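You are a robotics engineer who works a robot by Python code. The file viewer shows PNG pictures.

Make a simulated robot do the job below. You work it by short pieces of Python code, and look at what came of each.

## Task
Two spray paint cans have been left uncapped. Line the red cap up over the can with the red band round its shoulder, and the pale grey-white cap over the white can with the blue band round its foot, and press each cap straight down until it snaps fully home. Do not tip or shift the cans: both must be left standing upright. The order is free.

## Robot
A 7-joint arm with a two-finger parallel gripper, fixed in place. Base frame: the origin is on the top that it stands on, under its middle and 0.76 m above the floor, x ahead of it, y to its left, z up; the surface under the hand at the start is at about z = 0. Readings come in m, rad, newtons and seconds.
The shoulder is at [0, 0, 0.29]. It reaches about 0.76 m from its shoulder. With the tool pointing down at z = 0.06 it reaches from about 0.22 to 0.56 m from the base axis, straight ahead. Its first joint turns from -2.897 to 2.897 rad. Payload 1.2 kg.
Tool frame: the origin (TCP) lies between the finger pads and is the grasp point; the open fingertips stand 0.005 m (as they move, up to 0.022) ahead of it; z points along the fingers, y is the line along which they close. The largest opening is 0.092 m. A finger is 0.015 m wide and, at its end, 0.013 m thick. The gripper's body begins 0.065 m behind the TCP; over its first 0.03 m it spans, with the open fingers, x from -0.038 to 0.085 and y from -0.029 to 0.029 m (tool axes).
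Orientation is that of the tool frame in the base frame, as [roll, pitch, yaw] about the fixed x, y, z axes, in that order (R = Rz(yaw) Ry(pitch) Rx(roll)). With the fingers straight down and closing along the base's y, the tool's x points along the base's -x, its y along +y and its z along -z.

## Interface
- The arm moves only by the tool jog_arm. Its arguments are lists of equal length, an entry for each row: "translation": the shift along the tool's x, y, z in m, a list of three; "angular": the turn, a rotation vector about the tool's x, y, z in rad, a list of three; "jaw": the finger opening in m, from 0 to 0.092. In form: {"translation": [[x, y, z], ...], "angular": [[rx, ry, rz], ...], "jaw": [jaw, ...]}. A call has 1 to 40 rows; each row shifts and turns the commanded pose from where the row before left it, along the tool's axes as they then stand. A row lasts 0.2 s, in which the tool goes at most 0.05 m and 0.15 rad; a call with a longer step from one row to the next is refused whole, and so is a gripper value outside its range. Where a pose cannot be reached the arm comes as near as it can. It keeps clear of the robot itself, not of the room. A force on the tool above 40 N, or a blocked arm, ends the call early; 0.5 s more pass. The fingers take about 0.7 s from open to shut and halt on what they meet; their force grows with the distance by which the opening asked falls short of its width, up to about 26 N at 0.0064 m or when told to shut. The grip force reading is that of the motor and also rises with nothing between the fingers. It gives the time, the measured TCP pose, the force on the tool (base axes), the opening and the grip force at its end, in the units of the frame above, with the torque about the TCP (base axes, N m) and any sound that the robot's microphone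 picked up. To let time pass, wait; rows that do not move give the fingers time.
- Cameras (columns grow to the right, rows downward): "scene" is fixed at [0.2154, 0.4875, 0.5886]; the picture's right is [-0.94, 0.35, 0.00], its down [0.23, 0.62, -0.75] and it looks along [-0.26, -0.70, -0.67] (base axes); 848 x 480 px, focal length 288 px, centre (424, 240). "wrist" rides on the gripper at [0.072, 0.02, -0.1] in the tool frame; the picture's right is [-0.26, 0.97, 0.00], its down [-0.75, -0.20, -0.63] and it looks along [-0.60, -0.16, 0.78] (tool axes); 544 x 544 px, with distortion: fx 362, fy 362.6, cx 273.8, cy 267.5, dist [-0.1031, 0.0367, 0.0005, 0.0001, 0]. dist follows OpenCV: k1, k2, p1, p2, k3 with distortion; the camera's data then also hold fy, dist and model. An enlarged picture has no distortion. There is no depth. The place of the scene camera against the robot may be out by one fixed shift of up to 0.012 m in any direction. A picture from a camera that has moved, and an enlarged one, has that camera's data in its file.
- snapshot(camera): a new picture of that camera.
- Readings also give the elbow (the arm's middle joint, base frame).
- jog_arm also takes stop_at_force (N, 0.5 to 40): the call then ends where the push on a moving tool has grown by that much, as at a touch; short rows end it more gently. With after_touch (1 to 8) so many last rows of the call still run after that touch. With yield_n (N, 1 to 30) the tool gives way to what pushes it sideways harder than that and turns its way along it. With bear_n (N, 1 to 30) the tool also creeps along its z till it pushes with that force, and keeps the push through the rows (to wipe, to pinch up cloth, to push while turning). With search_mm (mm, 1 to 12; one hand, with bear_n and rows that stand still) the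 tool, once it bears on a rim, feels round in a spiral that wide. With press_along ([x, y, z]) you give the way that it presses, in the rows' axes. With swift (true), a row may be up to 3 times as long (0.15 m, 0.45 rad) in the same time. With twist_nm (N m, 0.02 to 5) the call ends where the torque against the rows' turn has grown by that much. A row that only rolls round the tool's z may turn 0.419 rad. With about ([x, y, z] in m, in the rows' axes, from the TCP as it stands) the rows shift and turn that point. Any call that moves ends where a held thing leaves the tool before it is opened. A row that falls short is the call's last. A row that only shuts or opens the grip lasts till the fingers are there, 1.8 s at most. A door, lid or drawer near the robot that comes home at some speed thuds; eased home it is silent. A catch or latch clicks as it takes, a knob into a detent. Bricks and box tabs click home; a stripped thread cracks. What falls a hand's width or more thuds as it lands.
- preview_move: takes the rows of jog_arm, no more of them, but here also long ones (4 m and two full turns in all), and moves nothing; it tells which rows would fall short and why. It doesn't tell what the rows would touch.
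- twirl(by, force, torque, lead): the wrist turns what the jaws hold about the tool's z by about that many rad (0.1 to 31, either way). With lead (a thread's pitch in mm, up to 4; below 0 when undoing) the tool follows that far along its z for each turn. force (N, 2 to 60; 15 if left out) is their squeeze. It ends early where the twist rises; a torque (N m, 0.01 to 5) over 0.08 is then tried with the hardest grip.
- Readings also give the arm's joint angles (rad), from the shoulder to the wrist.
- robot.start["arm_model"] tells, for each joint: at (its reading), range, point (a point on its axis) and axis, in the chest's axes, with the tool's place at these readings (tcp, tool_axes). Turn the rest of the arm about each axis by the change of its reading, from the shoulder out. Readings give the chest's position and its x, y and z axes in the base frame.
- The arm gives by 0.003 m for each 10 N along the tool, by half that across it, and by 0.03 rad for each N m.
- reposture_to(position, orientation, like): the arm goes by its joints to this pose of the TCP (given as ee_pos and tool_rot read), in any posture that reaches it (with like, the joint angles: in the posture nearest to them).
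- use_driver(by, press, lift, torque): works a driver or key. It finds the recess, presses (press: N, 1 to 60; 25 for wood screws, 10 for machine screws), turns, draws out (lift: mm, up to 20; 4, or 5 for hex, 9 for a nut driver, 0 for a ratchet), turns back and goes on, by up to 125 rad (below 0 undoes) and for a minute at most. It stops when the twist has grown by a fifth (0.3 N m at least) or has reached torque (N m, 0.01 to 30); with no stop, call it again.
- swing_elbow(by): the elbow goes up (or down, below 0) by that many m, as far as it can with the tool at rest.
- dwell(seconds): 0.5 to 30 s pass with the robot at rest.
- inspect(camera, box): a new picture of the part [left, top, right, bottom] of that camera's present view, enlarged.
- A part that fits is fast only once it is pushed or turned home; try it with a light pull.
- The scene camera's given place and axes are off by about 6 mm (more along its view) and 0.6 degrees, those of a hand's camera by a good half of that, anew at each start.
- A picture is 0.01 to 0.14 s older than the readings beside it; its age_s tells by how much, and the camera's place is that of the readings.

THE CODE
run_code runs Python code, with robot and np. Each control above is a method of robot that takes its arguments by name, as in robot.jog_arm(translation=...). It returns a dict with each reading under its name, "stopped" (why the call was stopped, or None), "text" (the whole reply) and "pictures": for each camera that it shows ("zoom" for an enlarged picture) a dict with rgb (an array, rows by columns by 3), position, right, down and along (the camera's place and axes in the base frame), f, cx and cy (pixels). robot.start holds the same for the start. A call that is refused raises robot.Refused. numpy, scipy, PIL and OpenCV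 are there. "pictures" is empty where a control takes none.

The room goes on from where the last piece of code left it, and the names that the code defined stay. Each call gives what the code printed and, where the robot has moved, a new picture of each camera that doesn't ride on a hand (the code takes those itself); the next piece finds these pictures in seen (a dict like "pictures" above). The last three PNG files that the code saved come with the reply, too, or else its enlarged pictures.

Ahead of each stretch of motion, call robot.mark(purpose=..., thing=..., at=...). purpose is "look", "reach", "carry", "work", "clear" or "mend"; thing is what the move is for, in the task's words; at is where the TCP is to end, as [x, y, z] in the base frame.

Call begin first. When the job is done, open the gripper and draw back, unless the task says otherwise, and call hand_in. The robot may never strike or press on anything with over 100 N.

Request:
begin()

```text
The code runs in /workdir/runs/start0.
t: 0.0
ee_pos: [0.3207, 0.0917, 0.3936]
tool_rot: [-3.141, 0.001, -3.141]
ft_force: [-0.3, 0.1, 0.1]
moment: [0.0, -0.01, 0.03]
width: 0.0918
finger_force: 0.1
joint angles: [-0.283, 0.11, -0.003, 1.52, -0.009, 1.511, 0.288]
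elbow: [0.0592, 0.0161, 0.5748]
chest position: [-0.0006, 0.0008, 0.2907]
chest axes: [[1.0, 0.0, 0.0], [0.0, 1.0, 0.0], [0.0, 0.0, 1.0]]
at 0 s; pictures: scene
```

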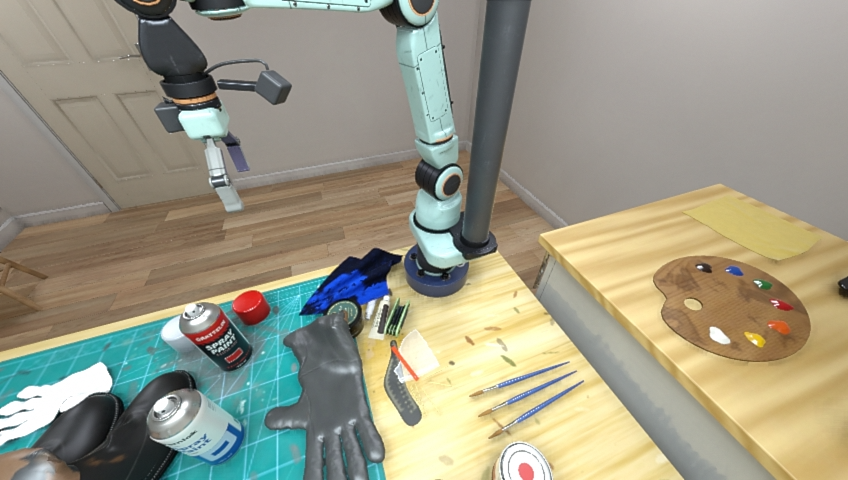

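```python
from PIL import Image
import cv2, json
print(robot.start.keys())
print(robot.start['arm_model'])
w=robot.snapshot(camera='wrist')
print(w['text'])
P=w['pictures']['wrist']
print({k:v for k,v in P.items() if k!='rgb'})
Image.fromarray(P['rgb']).resize((1088,1088),Image.LANCZOS).save('w0.png')
W0=P
z=robot.inspect(camera='scene',box=[130,270,300,480])
Z0=z['pictures']['zoom']
print({k:v for k,v in Z0.items() if k!='rgb'},Z0['rgb'].shape)
Image.fromarray(Z0['rgb']).save('z0.png')
S0=robot.start['pictures']['scene']
print({k:v for k,v in S0.items() if k!='rgb'})
```

```text
dict_keys(['stopped', 'text', 't', 'ee_pos', 'tool_rot', 'ft_force', 'moment', 'width', 'finger_force', 'joint angles', 'elbow', 'chest position', 'chest axes', 'pictures', 'arm_model'])
{'at': [-0.28309, 0.1103, -0.00419, 1.52001, -0.00838, 1.51111, 0.28711], 'range': [[-2.86234, 2.86234], [-1.46608, 2.05949], [-2.56563, 2.56563], [0.03491, 2.56563], [-1.46608, 1.46608], [-2.00713, 2.00713], [-3.00197, 3.00197]], 'point': [[0.0, 0.0, -0.1], [0.0, 0.0, 0.0], [0.0092, 0.0027, 0.0865], [0.0593, 0.0171, 0.285], [0.2683, 0.077, 0.302], [0.32, 0.0922, 0.2988], [0.32, 0.0922, 0.2288]], 'axis': [[0.0, 0.0, -1.0], [-0.2793, 0.9602, 0.0], [0.1057, 0.0308, 0.9939], [-0.2752, 0.9614, -0.0005], [-0.0572, -0.0168, -0.9982], [-0.2832, 0.9591, 0.0], [0.0001, 0.0, -1.0]], 'slides': [False, False, False, False, False, False, False], 'tcp': [0.32, 0.0922, 0.1028], 'tool_axes': [[-1.0, 0.0, -0.0001], [0.0, 1.0, 0.0], [0.0001, 0.0, -1.0]]}
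taken
{'position': array([0.2474, 0.1116, 0.4933]), 'right': array([2.616e-01, 9.652e-01, 1.000e-04]), 'down': array([ 0.7532, -0.2042,  0.6253]), 'along': array([ 0.6035, -0.1635, -0.7804]), 'f': 362.0, 'cx': 273.8, 'cy': 267.5, 'fy': 362.6, 'dist': array([-1.031e-01,  3.670e-02,  5.000e-04,  1.000e-04,  0.000e+00]), 'model': 'radial', 'age_s': 0.069}
{'position': array([0.2154, 0.4875, 0.5886]), 'right': array([-0.9365,  0.3508,  0.    ]), 'down': array([ 0.2336,  0.6235, -0.7461]), 'along': array([-0.2617, -0.6987, -0.6659]), 'f': 657.5, 'cx': 901.7, 'cy': -68.6, 'age_s': 0.083} (480, 848, 3)
{'position': array([0.2154, 0.4875, 0.5886]), 'right': array([-0.9365,  0.3508,  0.    ]), 'down': array([ 0.2336,  0.6235, -0.7461]), 'along': array([-0.2617, -0.6987, -0.6659]), 'f': 287.7, 'cx': 424.0, 'cy': 240.0, 'age_s': 0.083}
at 0 s; pictures: w0.png, z0.png
```

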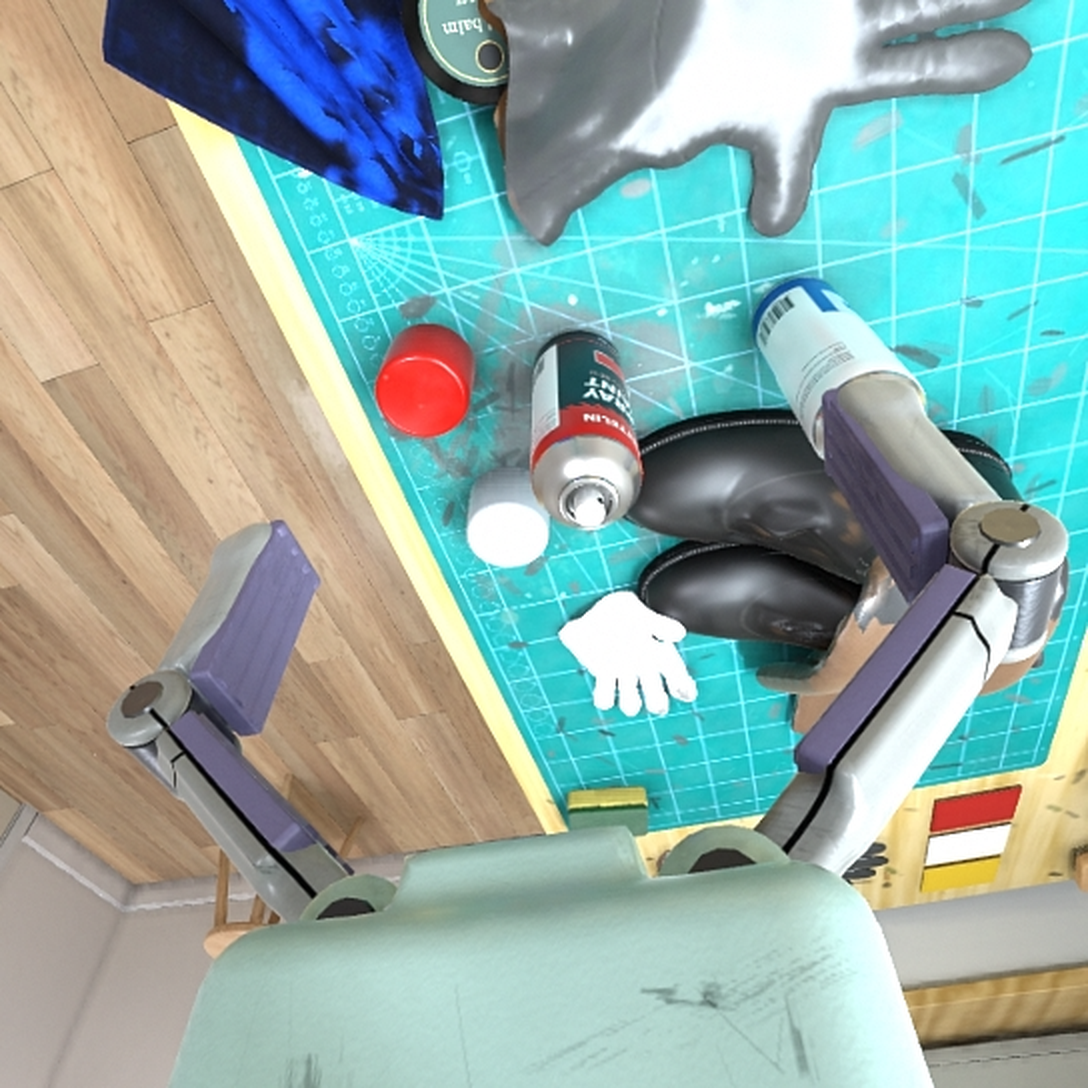

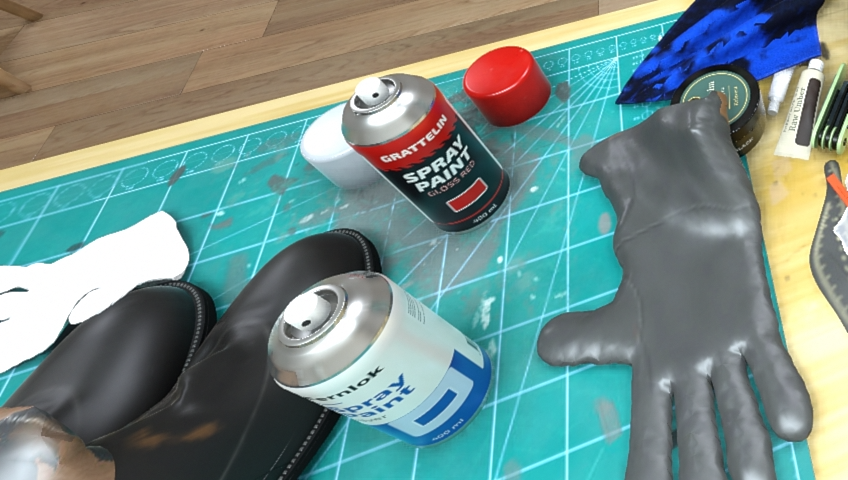

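```python
def zoom(cam,box,name):
    z=robot.inspect(camera=cam,box=box)['pictures']['zoom']
    Image.fromarray(z['rgb']).save(name)
    print(name,z['rgb'].shape,{k:v for k,v in z.items() if k in('f','cx','cy','fy')})
    return z
ZS1=zoom('scene',[140,285,299,375],'zs1.png')
ZS2=zoom('scene',[120,380,279,470],'zs2.png')
ZW1=zoom('wrist',[180,150,330,300],'zw1.png')
```

```text
zs1.png (480, 848, 3) {'f': 1534.2, 'cx': 1514.7, 'cy': -240.0}
zs2.png (480, 848, 3) {'f': 1534.2, 'cx': 1621.3, 'cy': -746.7}
zw1.png (544, 544, 3) {'f': 1291.4, 'cx': 340.7, 'cy': 426.6}
at 0 s; pictures: zs1.png, zs2.png, zw1.png
```

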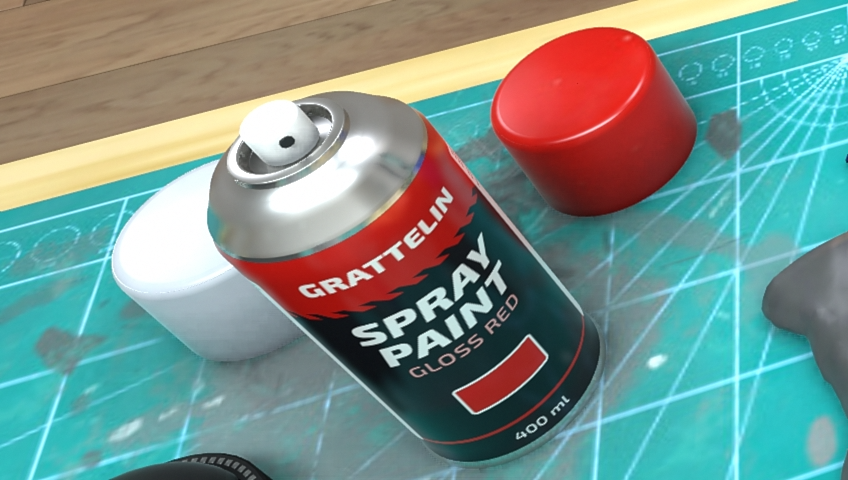

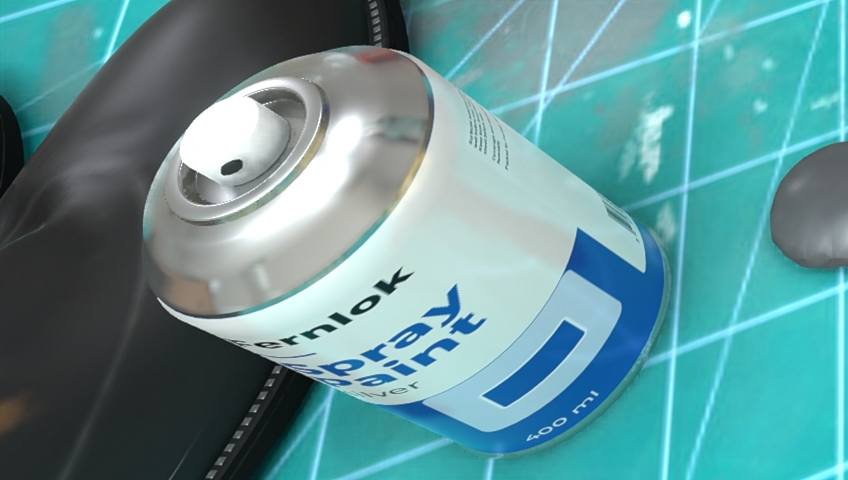

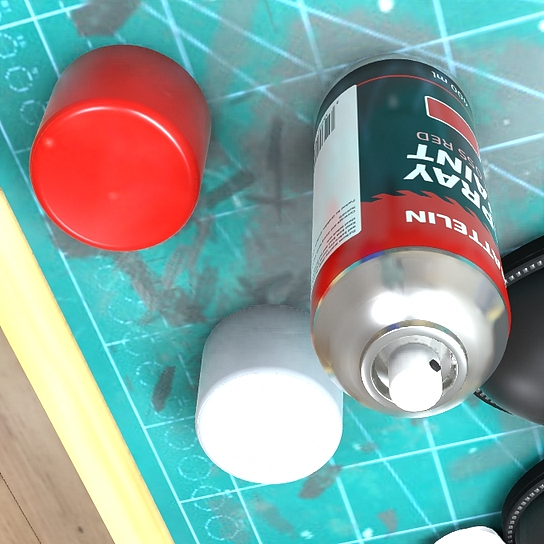

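```python
from scipy.spatial.transform import Rotation as Rot
from scipy.optimize import least_squares
def ray(P,u,v):
    fy=P.get('fy',P['f'])
    if 'dist' in P and P['dist'] is not None:
        K=np.array([[P['f'],0,P['cx']],[0,fy,P['cy']],[0,0,1]])
        x,y=cv2.undistortPoints(np.array([[[u,v]]],float),K,np.array(P['dist'])).ravel()
    else: x,y=(u-P['cx'])/P['f'],(v-P['cy'])/fy
    d=np.array(P['right'])*x+np.array(P['down'])*y+np.array(P['along'])
    return np.array(P['position']),d/np.linalg.norm(d)
def proj(P,X):
    X=np.atleast_2d(X)-np.array(P['position'])
    x=X@P['right']/(X@P['along']);y=X@P['down']/(X@P['along'])
    if 'dist' in P and P['dist'] is not None:
        k1,k2,p1,p2,k3=P['dist'];r=x*x+y*y;s=1+k1*r+k2*r*r+k3*r**3
        x,y=x*s+2*p1*x*y+p2*(r+2*x*x),y*s+p1*(r+2*y*y)+2*p2*x*y
    return np.c_[P['f']*x+P['cx'],P.get('fy',P['f'])*y+P['cy']]
def atz(P,u,v,z):
    o,d=ray(P,u,v);return o+d*(z-o[2])/d[2]
def tri(*obs):
    A=np.zeros((3,3));b=np.zeros(3);rs=[ray(*o) for o in obs]
    for o,d in rs:
        M=np.eye(3)-np.outer(d,d);A+=M;b+=M@o
    X=np.linalg.solve(A,b)
    return X,[round(float(np.linalg.norm(np.cross(X-o,d))),4) for o,d in rs]
np.set_printoptions(precision=4,suppress=True)
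print('red cap top',tri((ZS1,571,84),(ZW1,112,178)))
print('nozzle hole',tri((ZS1,287,142),(ZW1,435,365)))
print('nozzle top',tri((ZS1,272,121),(ZW1,416,389)))
print('cup',tri((ZS1,287,137),(ZW1,414,367)))
print('mat fan',tri((Z0,617,58),(W0,177,121)))
ZW2=zoom('wrist',[360,125,490,255],'zw2.png')
ZW3=zoom('wrist',[247,180,338,271],'zw3.png')
ZW4=zoom('wrist',[140,80,420,360],'zw4.png')
```

```text
red cap top (array([ 0.4589, -0.039 ,  0.0342]), [0.0013, 0.0013])
nozzle hole (array([0.4863, 0.0777, 0.1647]), [0.0007, 0.0007])
nozzle top (array([0.4905, 0.0704, 0.1686]), [0.0003, 0.0003])
cup (array([0.4897, 0.0704, 0.1592]), [0.0011, 0.0011])
mat fan (array([ 0.3553, -0.0559, -0.0137]), [0.0005, 0.0005])
zw2.png (544, 544, 3) {'f': 1405.3, 'cx': -336.6, 'cy': 586.1}
zw3.png (544, 544, 3) {'f': 2146.2, 'cx': 159.9, 'cy': 522.9}
zw4.png (544, 544, 3) {'f': 675.2, 'cx': 259.7, 'cy': 366.0}
at 0 s; pictures: zw2.png, zw3.png, zw4.png
```

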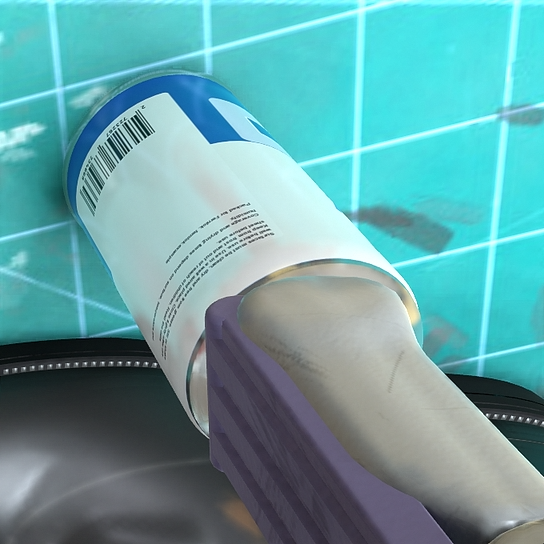

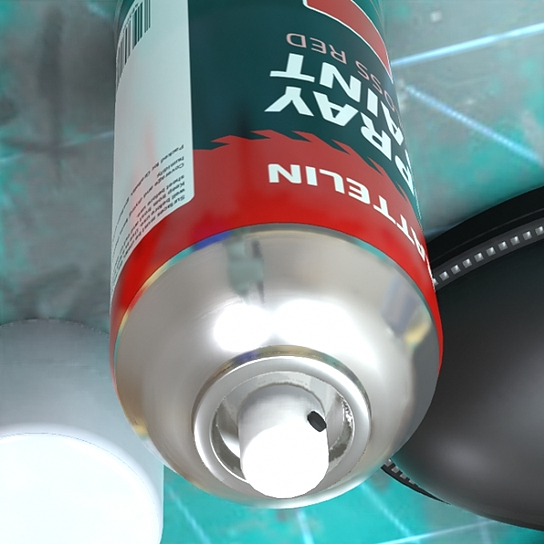

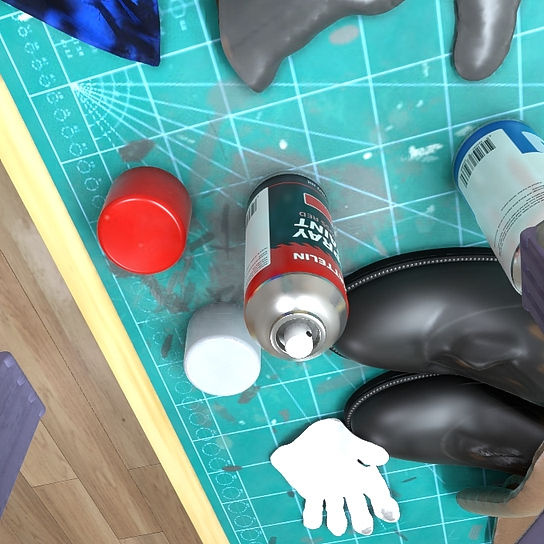

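```python
def qz(cam,box):
    return robot.inspect(camera=cam,box=[int(b) for b in box])['pictures']['zoom']
def wrist_tiles():
    T=[]
    for y in (0,120,240):
        for x in (0,120,240,364):
            T.append(qz('wrist',[x,y,x+180,y+180]))
    return T
def scene_tiles():
    T=[]
    for y in (230,295,360):
        for x in (0,130,260,390):
            T.append(qz('scene',[x,y,x+212,y+120]))
    return T
WT0=wrist_tiles();ST0=scene_tiles()
RES=0.0005
X0,X1,Y0,Y1=0.15,0.75,-0.15,0.45
gx,gy=np.meshgrid(np.arange(X0,X1,RES),np.arange(Y0,Y1,RES),indexing='ij')
def topmap(T,z=0.0):
    G=np.c_[gx.ravel(),gy.ravel(),np.full(gx.size,z)]
    out=np.zeros(gx.shape+(3,),np.uint8);best=np.zeros(gx.shape)
    for P in T:
        uv=proj(P,G).reshape(gx.shape+(2,)).astype(np.float32)
        h,w_=P['rgb'].shape[:2]
        m=np.minimum(np.minimum(uv[...,0],w_-1-uv[...,0]),np.minimum(uv[...,1],h-1-uv[...,1]))
        m[(((G-P['position'])@P['along'])<0.02).reshape(gx.shape)]=-1
        im=cv2.remap(P['rgb'],uv[...,0]-0.5,uv[...,1]-0.5,cv2.INTER_LINEAR)
        s=m>best;out[s]=im[s];best[s]=m[s]
    return out
MW0=topmap(WT0);MS0=topmap(ST0)
Image.fromarray(MW0).save('mw.png');Image.fromarray(MS0).save('ms.png')
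ZB=zoom('scene',[370,215,529,305],'zb.png')
```

```text
zb.png (480, 848, 3) {'f': 1534.2, 'cx': 288.0, 'cy': 133.3}
at 0 s; pictures: mw.png, ms.png, zb.png
```

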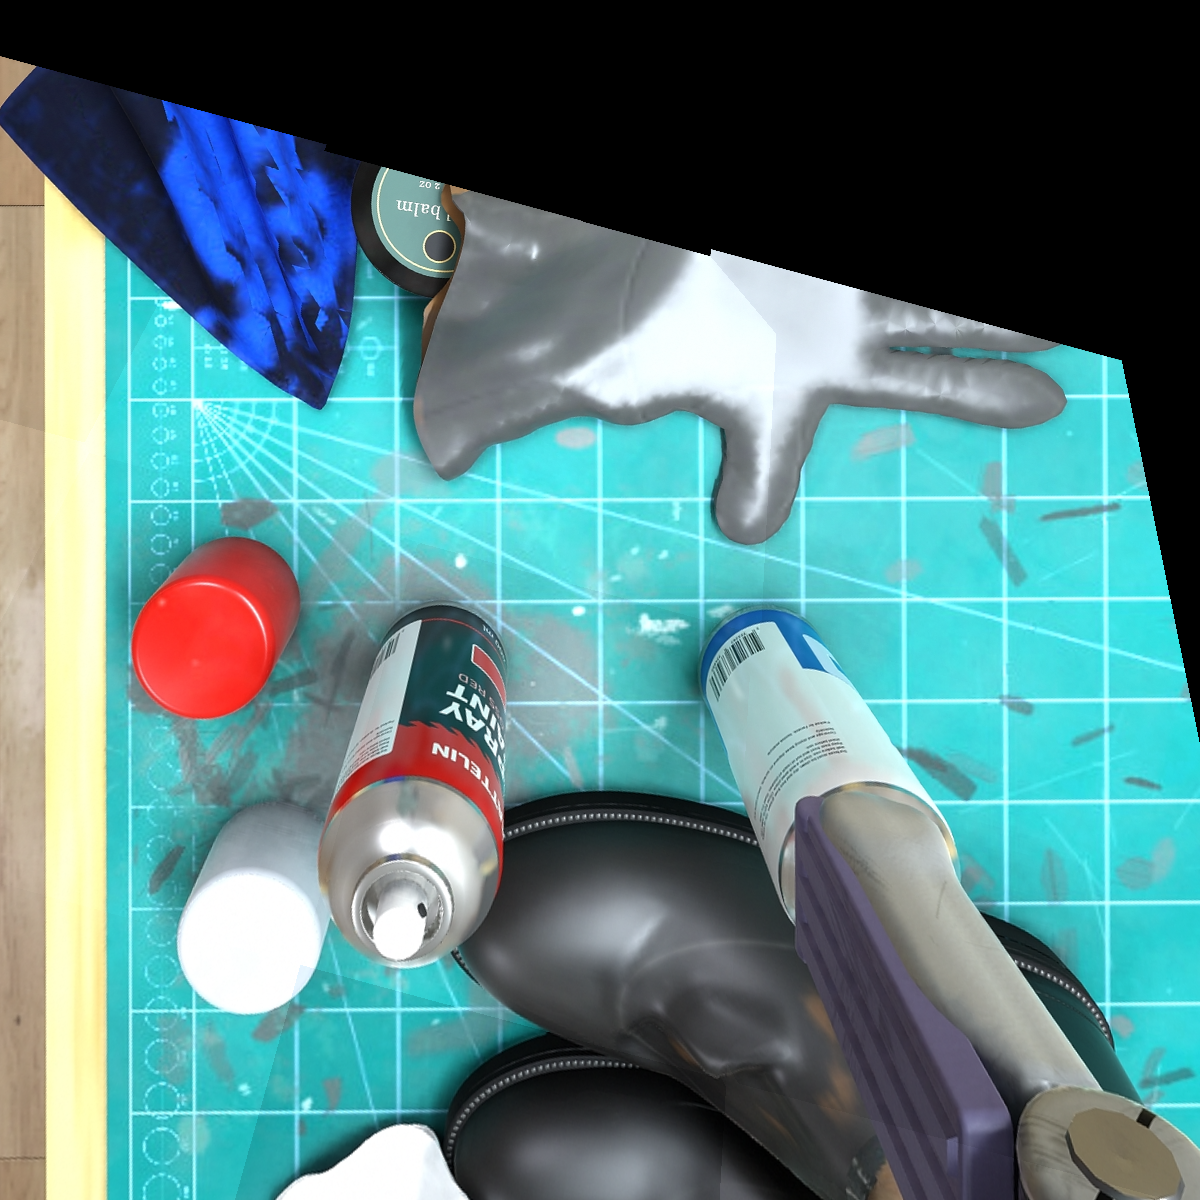

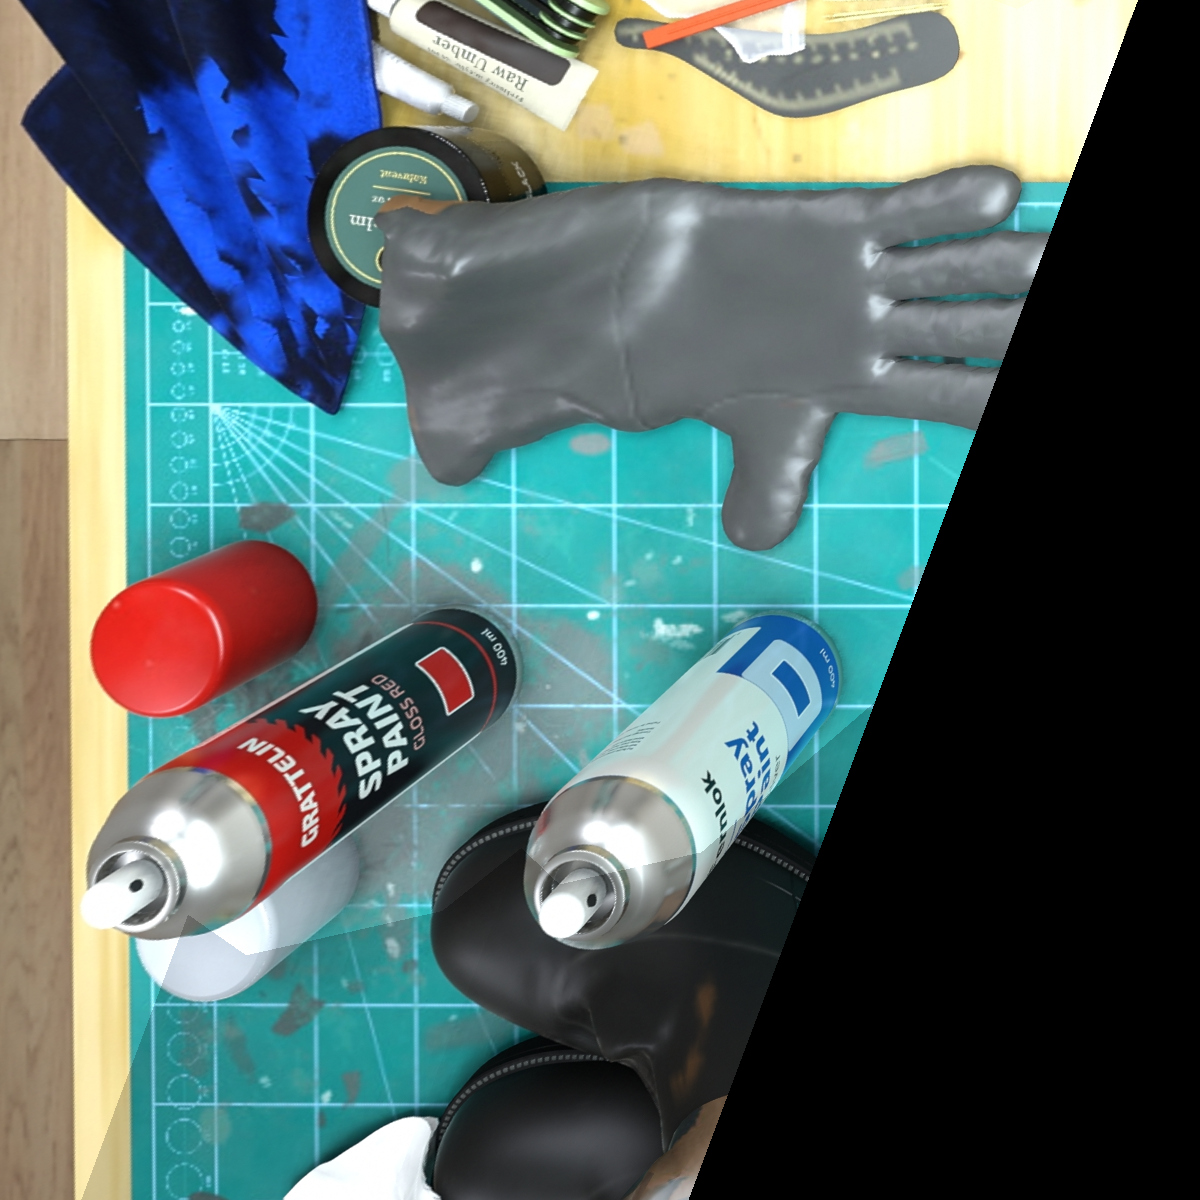

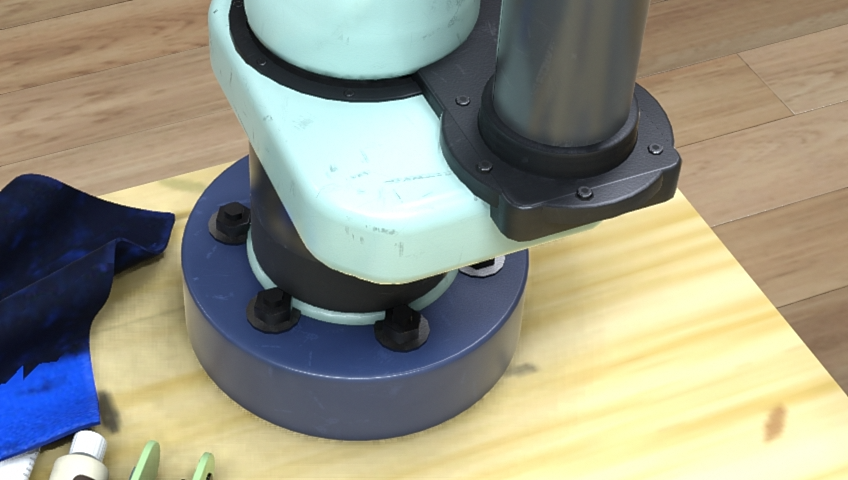

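```python
from scipy.ndimage import gaussian_filter1d, map_coordinates, gaussian_filter
def best_tile(T,X,margin=8):
    b=None;bm=margin
    for P in T:
        if (X-P['position'])@P['along']<0.02: continue
        u,v=proj(P,X)[0];h,w_=P['rgb'].shape[:2]
        m=min(u,v,w_-u,h-v)
        if m>bm: bm=m;b=P
    return b
def patch(P,c,half=0.016,res=0.00025):
    a=np.arange(-half,half+1e-9,res)
    xx,yy=np.meshgrid(a+c[0],a+c[1],indexing='ij')
    uv=proj(P,np.c_[xx.ravel(),yy.ravel(),np.full(xx.size,c[2])]).reshape(xx.shape+(2,)).astype(np.float32)
    return a,cv2.remap(P['rgb'],uv[...,0]-.5,uv[...,1]-.5,cv2.INTER_LINEAR,borderMode=cv2.BORDER_REPLICATE).astype(float)
def find_node(T,c,search=0.006):
    P=best_tile(T,c,20)
    if P is None: return None
    a,im=patch(P,c)
    teal=((im[...,1]-im[...,0])>25).mean()
    if teal<0.85: return None
    g=im[...,0]*0.5+im[...,2]*0.5
    out=[]
    for ax in (1,0):
        pr=np.median(g,axis=ax)
        r=gaussian_filter1d(pr,2.5)-gaussian_filter1d(pr,10)
        r2=np.where(abs(a)<search,r,-99);i=int(r2.argmax())
        if r[i]<7 or r[i]<r[i-1] or r[i]<r[i+1]: return None
        d=0.5*(r[i-1]-r[i+1])/(r[i-1]-2*r[i]+r[i+1])
        out.append(a[i]+d*(a[1]-a[0]))
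    return c+np.array([out[0],out[1],0])
def camR(P): 
    M=np.c_[P['right'],P['down'],P['along']];U,_,V=np.linalg.svd(M);return U@V
def grid_obs(T,off,search=0.006):
    M=[];N=[]
    for i in range(-2,10):
        for j in range(0,12):
            m=np.array([0.35+0.05*i,-0.05+0.05*j,0])
            p=find_node(T,m+off,search)
            if p is None: continue
            q=(p-T[0]['position'])@np.c_[T[0]['right'],T[0]['down'],T[0]['along']]
            M.append(m);N.append(q[:2]/q[2])
    return np.array(M),np.array(N)
def pnp(P,M,N):
    R0=camR(P);p0=np.array(P['position'])
    def res(x):
        q=(M-p0-x[:3])@(Rot.from_rotvec(x[3:]).as_matrix()@R0)
        return ((q[:,:2]/q[:,2:]-N)*q[:,2:]*1000).ravel()
    s=least_squares(res,np.zeros(6),loss='cauchy',f_scale=0.2)
    e=np.linalg.norm(res(s.x).reshape(-1,2),axis=1)
    print('n',len(M),'inl',(e<0.5).sum(),'med',np.median(e).round(3),'dp',s.x[:3],'drot deg',np.degrees(s.x[3:]))
    return p0+s.x[:3],Rot.from_rotvec(s.x[3:]).as_matrix()@R0,e<0.5
def fix(P,pose):
    Q=dict(P);Q['position']=pose[0];Q['right'],Q['down'],Q['along']=pose[1].T;return Q
Mw0,Nw0=grid_obs(WT0,np.array([0.001,-0.001,0]));pw0=pnp(WT0[0],Mw0,Nw0)
Ms0,Ns0=grid_obs(ST0,np.array([0.002,0.007,0]));ps0=pnp(ST0[0],Ms0,Ns0)
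print('red cap top',tri((fix(ZS1,ps0),571,84),(fix(ZW1,pw0),112,178)))
print('nozzle hole',tri((fix(ZS1,ps0),287,142),(fix(ZW1,pw0),435,365)))
print('nozzle top',tri((fix(ZS1,ps0),272,121),(fix(ZW1,pw0),416,389)))
print('cup',tri((fix(ZS1,ps0),287,137),(fix(ZW1,pw0),414,367)))
```

```text
n 32 inl 31 med 0.039 dp [ 0.0038 -0.0013 -0.0066] drot deg [ 0.2987  0.1735 -0.1638]
n 18 inl 18 med 0.094 dp [-0.0071 -0.0091 -0.006 ] drot deg [-0.0266 -0.5386  0.0674]
red cap top (array([ 0.45  , -0.031 ,  0.0489]), [0.0007, 0.0007])
nozzle hole (array([0.4771, 0.0791, 0.1726]), [0.0001, 0.0001])
nozzle top (array([0.481 , 0.0721, 0.1765]), [0.0003, 0.0003])
cup (array([0.4804, 0.0722, 0.1674]), [0.0005, 0.0005])
at 0 s; pictures: none, as the robot has not moved
```

```python
def circ(c,z,r,n=120,a0=0,a1=360):
    t=np.radians(np.linspace(a0,a1,n));return np.c_[c[0]+r*np.cos(t),c[1]+r*np.sin(t),np.full(n,z)]
def overlay(P,circles,name,s=2):
    im=cv2.resize(P['rgb'],None,fx=s,fy=s,interpolation=cv2.INTER_CUBIC)
    for C in circles:
        for u,v in proj(P,C)*s:
            cv2.circle(im,(int((u-.5)*16),int((v-.5)*16)),14,(255,0,255),-1,cv2.LINE_AA,4)
    Image.fromarray(im).save(name)
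def fitcirc(obs,x0,fixz=None):
    def res(x):
        o=[]
        for P,pts in obs:
            for u,v in pts:
                p=atz(P,u,v,x[2] if fixz is None else fixz);o.append(np.hypot(*(p[:2]-x[:2]))-x[3])
        return np.array(o)*1000
    s=least_squares(res,x0);return s.x,np.round(np.sqrt(np.mean(s.fun**2)),2)
s1,s2,w1,w2,w3=fix(ZS1,ps0),fix(ZS2,ps0),fix(ZW1,pw0),fix(ZW2,pw0),fix(ZW3,pw0)
print('red cap bottom',fitcirc([(s1,[(560,212),(590,216),(630,206),(670,180),(692,150),(697,130)]),(w1,[(65,72),(90,52),(125,44),(165,55),(195,80),(208,108)])],[.45,-.03,0,.032]))
print('white cap bottom',fitcirc([(s1,[(205,357),(230,361),(260,357),(290,345)]),(w1,[(208,338),(225,316),(250,305),(280,304),(305,311)])],[.58,-.01,0,.032],0))
print('white cap top',fitcirc([(s1,[(112,262),(118,235),(140,205),(175,180),(210,163)]),(w1,[(196,425),(205,452),(230,474),(270,484),(310,474),(335,452)])],[.58,-.01,0.048,.032]))
print('red cap top',fitcirc([(s1,[(492,112),(500,85),(525,56),(565,34),(605,27),(640,35)]),(w1,[(30,175),(40,208),(70,238),(120,251),(160,243),(190,218)])],[.45,-.03,0.048,.032]))
print('red can shoulder',fitcirc([(s1,[(225,255),(260,263),(310,258),(360,233),(400,198),(424,160),(428,135)]),(w3,[(115,350),(130,303),(170,258),(230,229),(280,224),(340,232),(395,264),(430,312),(440,355)])],[.48,.07,0.14,.032]))
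print('red can cup',fitcirc([(s1,[(227,165),(240,185),(270,188),(310,172),(340,142),(346,118),(335,101)]),(w3,[(192,425),(205,385),(240,355),(285,346),(330,357),(360,385),(371,420),(355,462),(215,475)])],[.48,.07,0.16,.016]))
print('white can shoulder',fitcirc([(s2,[(165,303),(200,318),(250,313),(310,286),(370,236),(415,178),(434,120),(425,75)]),(w2,[(190,415),(186,380),(198,340),(270,272),(330,259),(375,268),(410,292)])],[.485,.23,0.14,.032]))
print('white can bottom',fitcirc([(s2,[(505,458),(550,447),(610,405),(655,340),(671,280),(660,240)]),(w2,[(64,190),(68,150),(100,100),(150,72),(200,70),(235,87)])],[.485,.23,0.0,.032]))
print('red can bottom',fitcirc([(s1,[(450,463),(480,468),(530,455),(575,420),(600,375),(603,340)]),(w1,[(322,98),(345,68),(390,53),(435,62),(465,88)])],[.48,.07,0.0,.032]))
```

```text
red cap bottom (array([ 0.4497, -0.0297,  0.0004,  0.0322]), np.float64(0.19))
white cap bottom (array([ 0.5794, -0.0098,  0.0006,  0.0325]), np.float64(0.37))
white cap top (array([ 0.58  , -0.0102,  0.0496,  0.0311]), np.float64(0.39))
red cap top (array([ 0.45  , -0.0306,  0.0486,  0.0315]), np.float64(0.39))
red can shoulder (array([0.4823, 0.0717, 0.1438, 0.0312]), np.float64(0.28))
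red can cup (array([0.4819, 0.0718, 0.1643, 0.0168]), np.float64(0.31))
white can shoulder (array([0.4847, 0.2306, 0.1449, 0.0312]), np.float64(0.24))
white can bottom (array([0.4842, 0.231 , 0.003 , 0.0333]), np.float64(0.3))
red can bottom (array([ 0.4817,  0.0722, -0.0006,  0.0323]), np.float64(0.46))
at 0 s; pictures: none, as the robot has not moved
```

```python
b=fix(ZB,ps0)
print('base bottom',fitcirc([(b,[(192,350),(215,388),(260,420),(310,435),(360,439),(420,432),(470,408),(505,372),(519,340)])],[0,0,0,.08],-0.002))
ZF=zoom('scene',[150,115,327,215],'zf.png')
ZFL=zoom('wrist',[45,245,185,385],'zfl.png')
ZFR=zoom('wrist',[395,175,535,315],'zfr.png')
```

```text
base bottom (array([ 0.0001, -0.0017,  0.0798,  0.0861]), np.float64(0.56))
zf.png (480, 848, 3) {'f': 1378.2, 'cx': 1312.7, 'cy': 599.3}
zfl.png (544, 544, 3) {'f': 1309.4, 'cx': 867.3, 'cy': 92.1}
zfr.png (544, 544, 3) {'f': 1288.5, 'cx': -436.5, 'cy': 357.0}
at 0 s; pictures: zf.png, zfl.png, zfr.png
```

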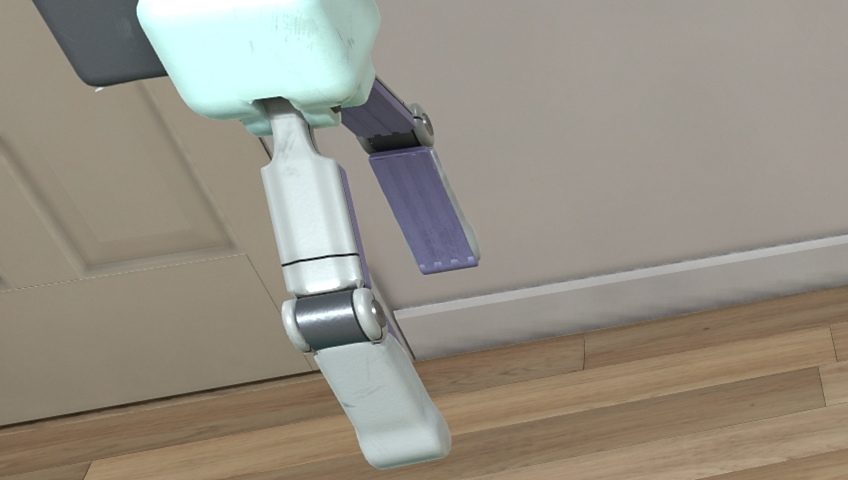

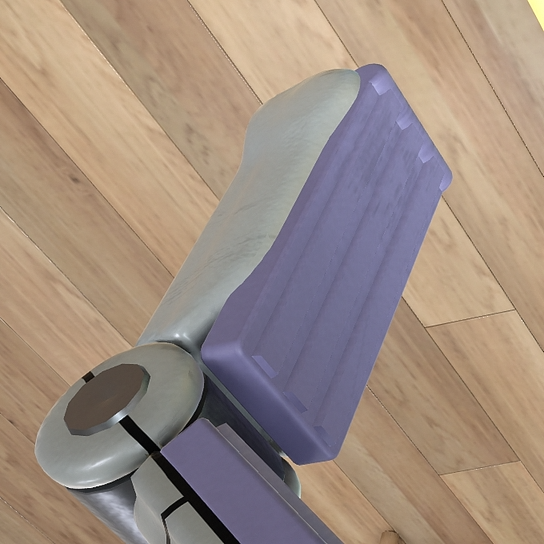

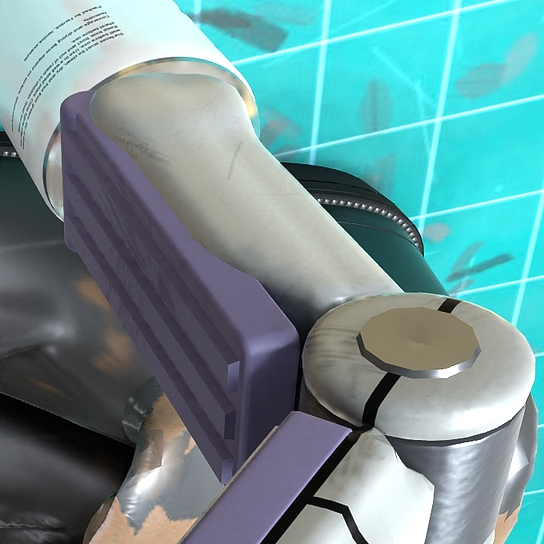

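```python
f_,l_,r_=fix(ZF,ps0),fix(ZFL,pw0),fix(ZFR,pw0)
for a,b_ in [((422,272),(453,180)),((479,265),(381,66)),((371,157),(333,458)),((432,149),(243,363))]:
    print(tri((f_,*a),(l_,*b_)))
print('knuckle L',tri((f_,427,124),(l_,104,397)),'R',tri((f_,380,314),(r_,419,339)))
def Rof(r): return Rot.from_euler('xyz',r['tool_rot']).as_matrix()
RD=np.diag([-1.,1,-1])
def Rz(d): return Rot.from_euler('z',d,degrees=True).as_matrix()
def Ry(d): return Rot.from_euler('y',d,degrees=True).as_matrix()
def ori(yaw,lean=0): return Rz(yaw)@Ry(-lean)@RD
print(ori(0,15)[:,2])
cmd=[np.array([0.32,0.0922,0.3933]),RD.copy()]
from scipy.spatial.transform import Slerp
def rows_from(poses,jaws,start=None):
    p,R=start or cmd;T=[];A=[]
    for q,S in poses:
        T.append((R.T@(q-p)).tolist());A.append(Rot.from_matrix(R.T@S).as_rotvec().tolist());p,R=q,S
    jaws=np.broadcast_to(jaws,len(T))
    return dict(translation=T,angular=A,jaw=[float(j) for j in jaws])
for nm,p,R in [('redcap',[.45,-.03,.03],ori(30)),('redcan',[.482,.072,.23],ori(30)),('wcap12',[.58,-.01,.03],ori(20,12)),('wcap15',[.58,-.01,.03],ori(20,15)),('wcap15up',[.58,-.01,.25],ori(20,15)),('wcan',[.4845,.231,.23],ori(20,15)),('wcan0',[.4845,.231,.23],ori(20,0))]:
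    print(nm,robot.preview_move(**rows_from([(np.array(p),R)],.09))['text'])
```

```text
(array([0.3268, 0.0462, 0.3874]), [0.0003, 0.0003])
(array([0.3121, 0.0457, 0.3865]), [0.0004, 0.0004])
(array([0.3257, 0.0453, 0.4218]), [0.0001, 0.0001])
(array([0.3108, 0.047 , 0.4231]), [0.0012, 0.0012])
knuckle L (array([0.3111, 0.0361, 0.4251]), [0.0, 0.0]) R (array([0.3107, 0.1479, 0.4252]), [0.0002, 0.0002])
[ 0.2588  0.     -0.9659]
redcap every row is in reach
redcan every row is in reach
wcap12 every row is in reach
wcap15 every row is in reach
wcap15up every row is in reach
wcan every row is in reach
wcan0 every row is in reach
at 0 s; pictures: scene
```

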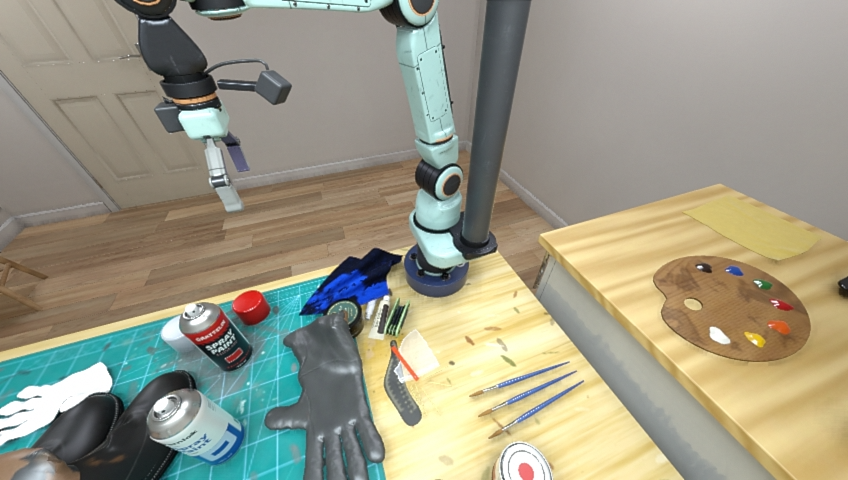

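```python
ZH=zoom('scene',[95,10,335,146],'zh.png')
h=fix(ZH,ps0)
im=cv2.resize(ZH['rgb'],None,fx=1.5,fy=1.5,interpolation=cv2.INTER_CUBIC)
for dx in np.arange(-0.12,0.081,0.02):
    for dz in np.arange(0.06,0.22,0.02):
        u,v=proj(h,np.array([0.319+dx,0.092,0.392+dz]))[0]*1.5
        cv2.circle(im,(int(u),int(v)),3,(255,0,0),-1)
        cv2.putText(im,f'{dx*100:.0f},{dz*100:.0f}',(int(u)+3,int(v)),0,0.4,(255,255,0),1)
Image.fromarray(im).save('zh.png')
```

```text
zh.png (480, 848, 3) {'f': 1015.3, 'cx': 1161.6, 'cy': 811.8}
at 0 s; pictures: zh.png
```

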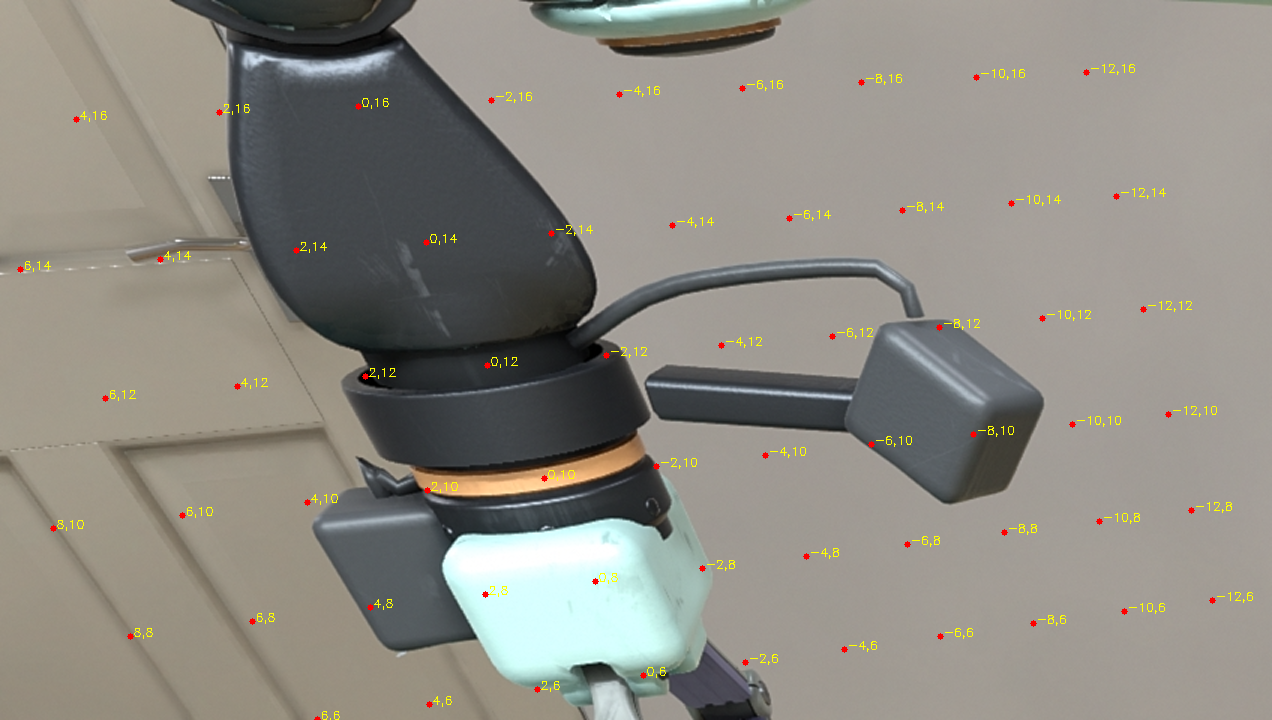

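```python
from math import comb
def plan(ctrl,R1=None,step=0.04,rot_span=(0,1),nmin=2):
    p0,R0=cmd;R1=R0 if R1 is None else R1
    C=np.array([p0]+[np.array(c,float) for c in ctrl]);n=len(C)-1
    t=np.linspace(0,1,600)[:,None]
    B=sum(comb(n,k)*t**k*(1-t)**(n-k)*C[k] for k in range(n+1))
    s=np.r_[0,np.cumsum(np.linalg.norm(np.diff(B,axis=0),axis=1))];L=s[-1]
    ang=Rot.from_matrix(R0.T@R1).magnitude()/(rot_span[1]-rot_span[0])
    N=max(nmin,int(np.ceil(1.4*L/step)),int(np.ceil(1.4*ang/0.13)))
    u=np.linspace(0,1,N+1)[1:];u=0.3*u+0.7*(1-np.cos(np.pi*u))/2
    sl=Slerp([0,1],Rot.from_matrix([R0,R1]))
    return [(np.array([np.interp(k*L,s,B[:,i]) for i in range(3)]),sl(np.clip((k-rot_span[0])/(rot_span[1]-rot_span[0]),0,1)).as_matrix()) for k in u]
LOG=[]
def go(poses,jaw,**kw):
    global last
    r=robot.jog_arm(**rows_from(poses,jaw),**kw)
    cmd[0],cmd[1]=poses[-1][0].copy(),poses[-1][1].copy()
    print(r['text']);print('cmd',cmd[0],'err',np.array(r['ee_pos'])-cmd[0],'rot err deg',np.degrees(Rot.from_matrix(Rof(r)@cmd[1].T).as_rotvec()))
    last=r;LOG.append(r);return r
robot.mark(purpose='reach',thing='red cap',at=[0.451,-0.030,0.033])
go(plan([[0.451,-0.03,0.26],[0.451,-0.03,0.085]],ori(30),rot_span=(0,0.7)),0.092)
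W1=robot.snapshot(camera='wrist')['pictures']['wrist']
Image.fromarray(W1['rgb']).resize((1088,1088),Image.LANCZOS).save('w1.png')
WT1=wrist_tiles()
```

```text
t: 3.1
ee_pos: [0.4514, -0.0302, 0.0849]
tool_rot: [-3.14, 0.001, -2.616]
ft_force: [-0.3, -0.5, -0.9]
moment: [-0.01, -0.04, 0.0]
width: 0.0918
finger_force: 0.0
joint angles: [-0.068, 0.892, -0.253, 1.485, -0.267, 0.759, -0.429]
elbow: [0.2457, 0.009, 0.4483]
joints allow a turn about the tool's z of: [4.363, -3.142]
chest position: [-0.0006, 0.0008, 0.2907]
chest axes: [[1.0, 0.0, 0.0], [0.0, 1.0, 0.0], [0.0, 0.0, 1.0]]
cmd [ 0.451 -0.03   0.085] err [ 0.0004 -0.0002 -0.0001] rot err deg [-0.0503 -0.0953  0.1142]
at 3 s; pictures: scene, w1.png
```

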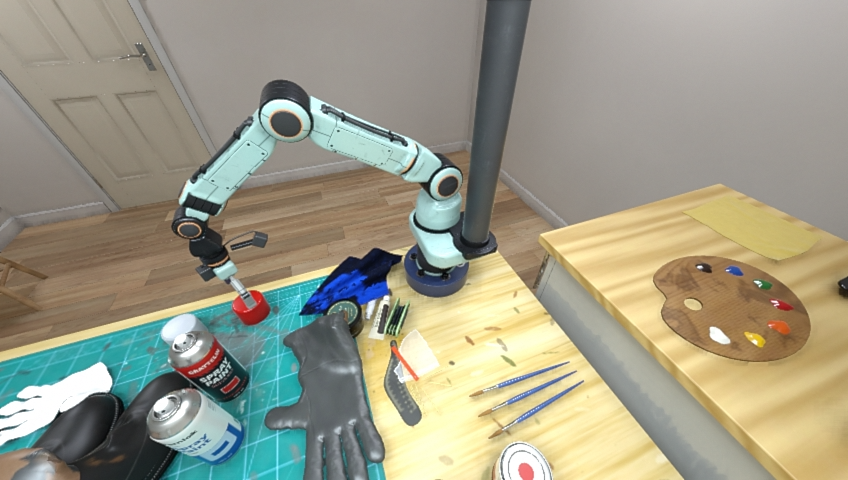

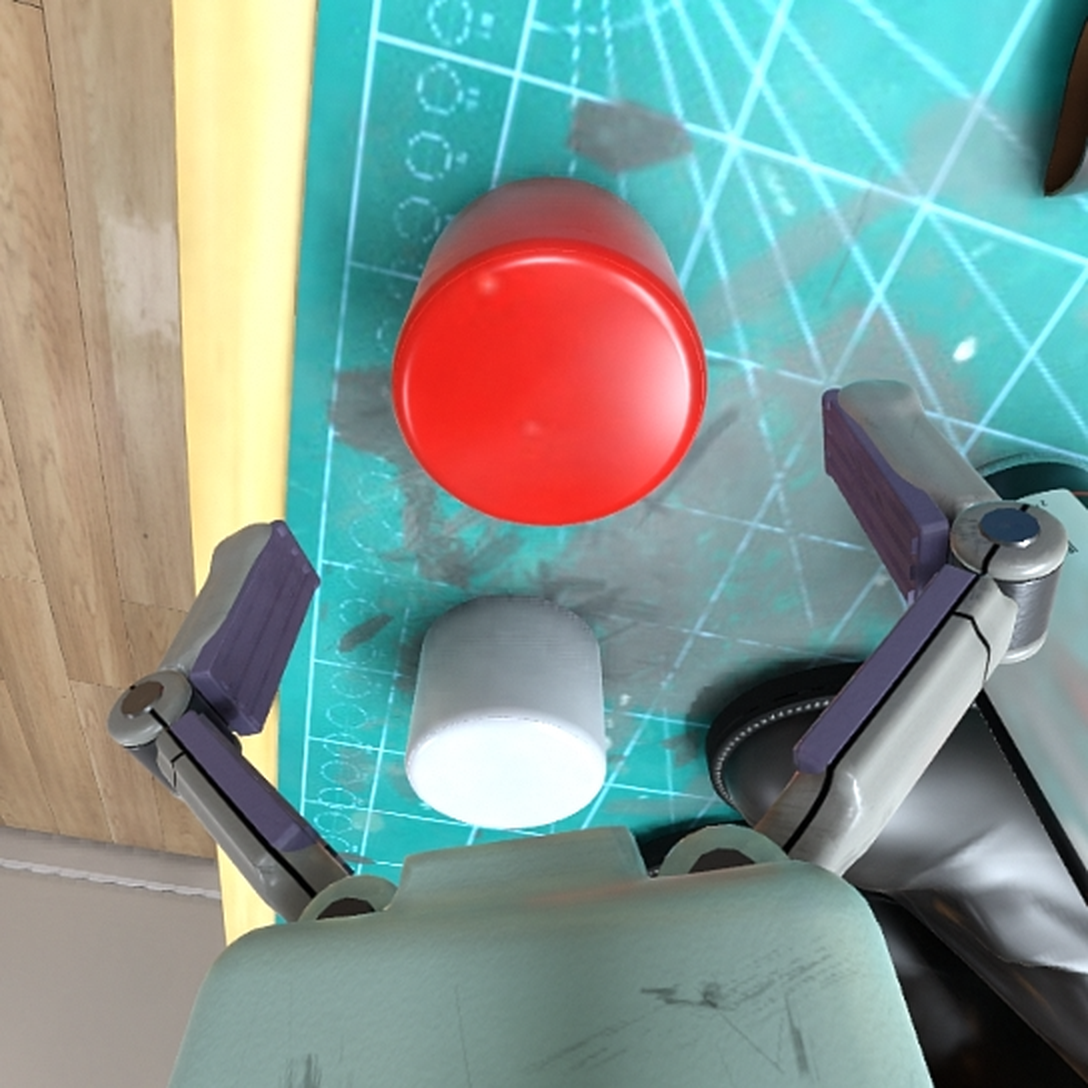

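```python
ZS1b=zoom('scene',[125,310,302,410],'zs1.png')
ZS2b=zoom('scene',[120,380,279,470],'zs2.png')
ST1=[fix(t,ps0) for t in scene_tiles()]
Image.fromarray(topmap(ST1)).save('ms.png')
```

```text
zs1.png (480, 848, 3) {'f': 1378.2, 'cx': 1432.5, 'cy': -334.9}
zs2.png (480, 848, 3) {'f': 1534.2, 'cx': 1621.3, 'cy': -746.7}
at 3 s; pictures: zs1.png, zs2.png, ms.png
```

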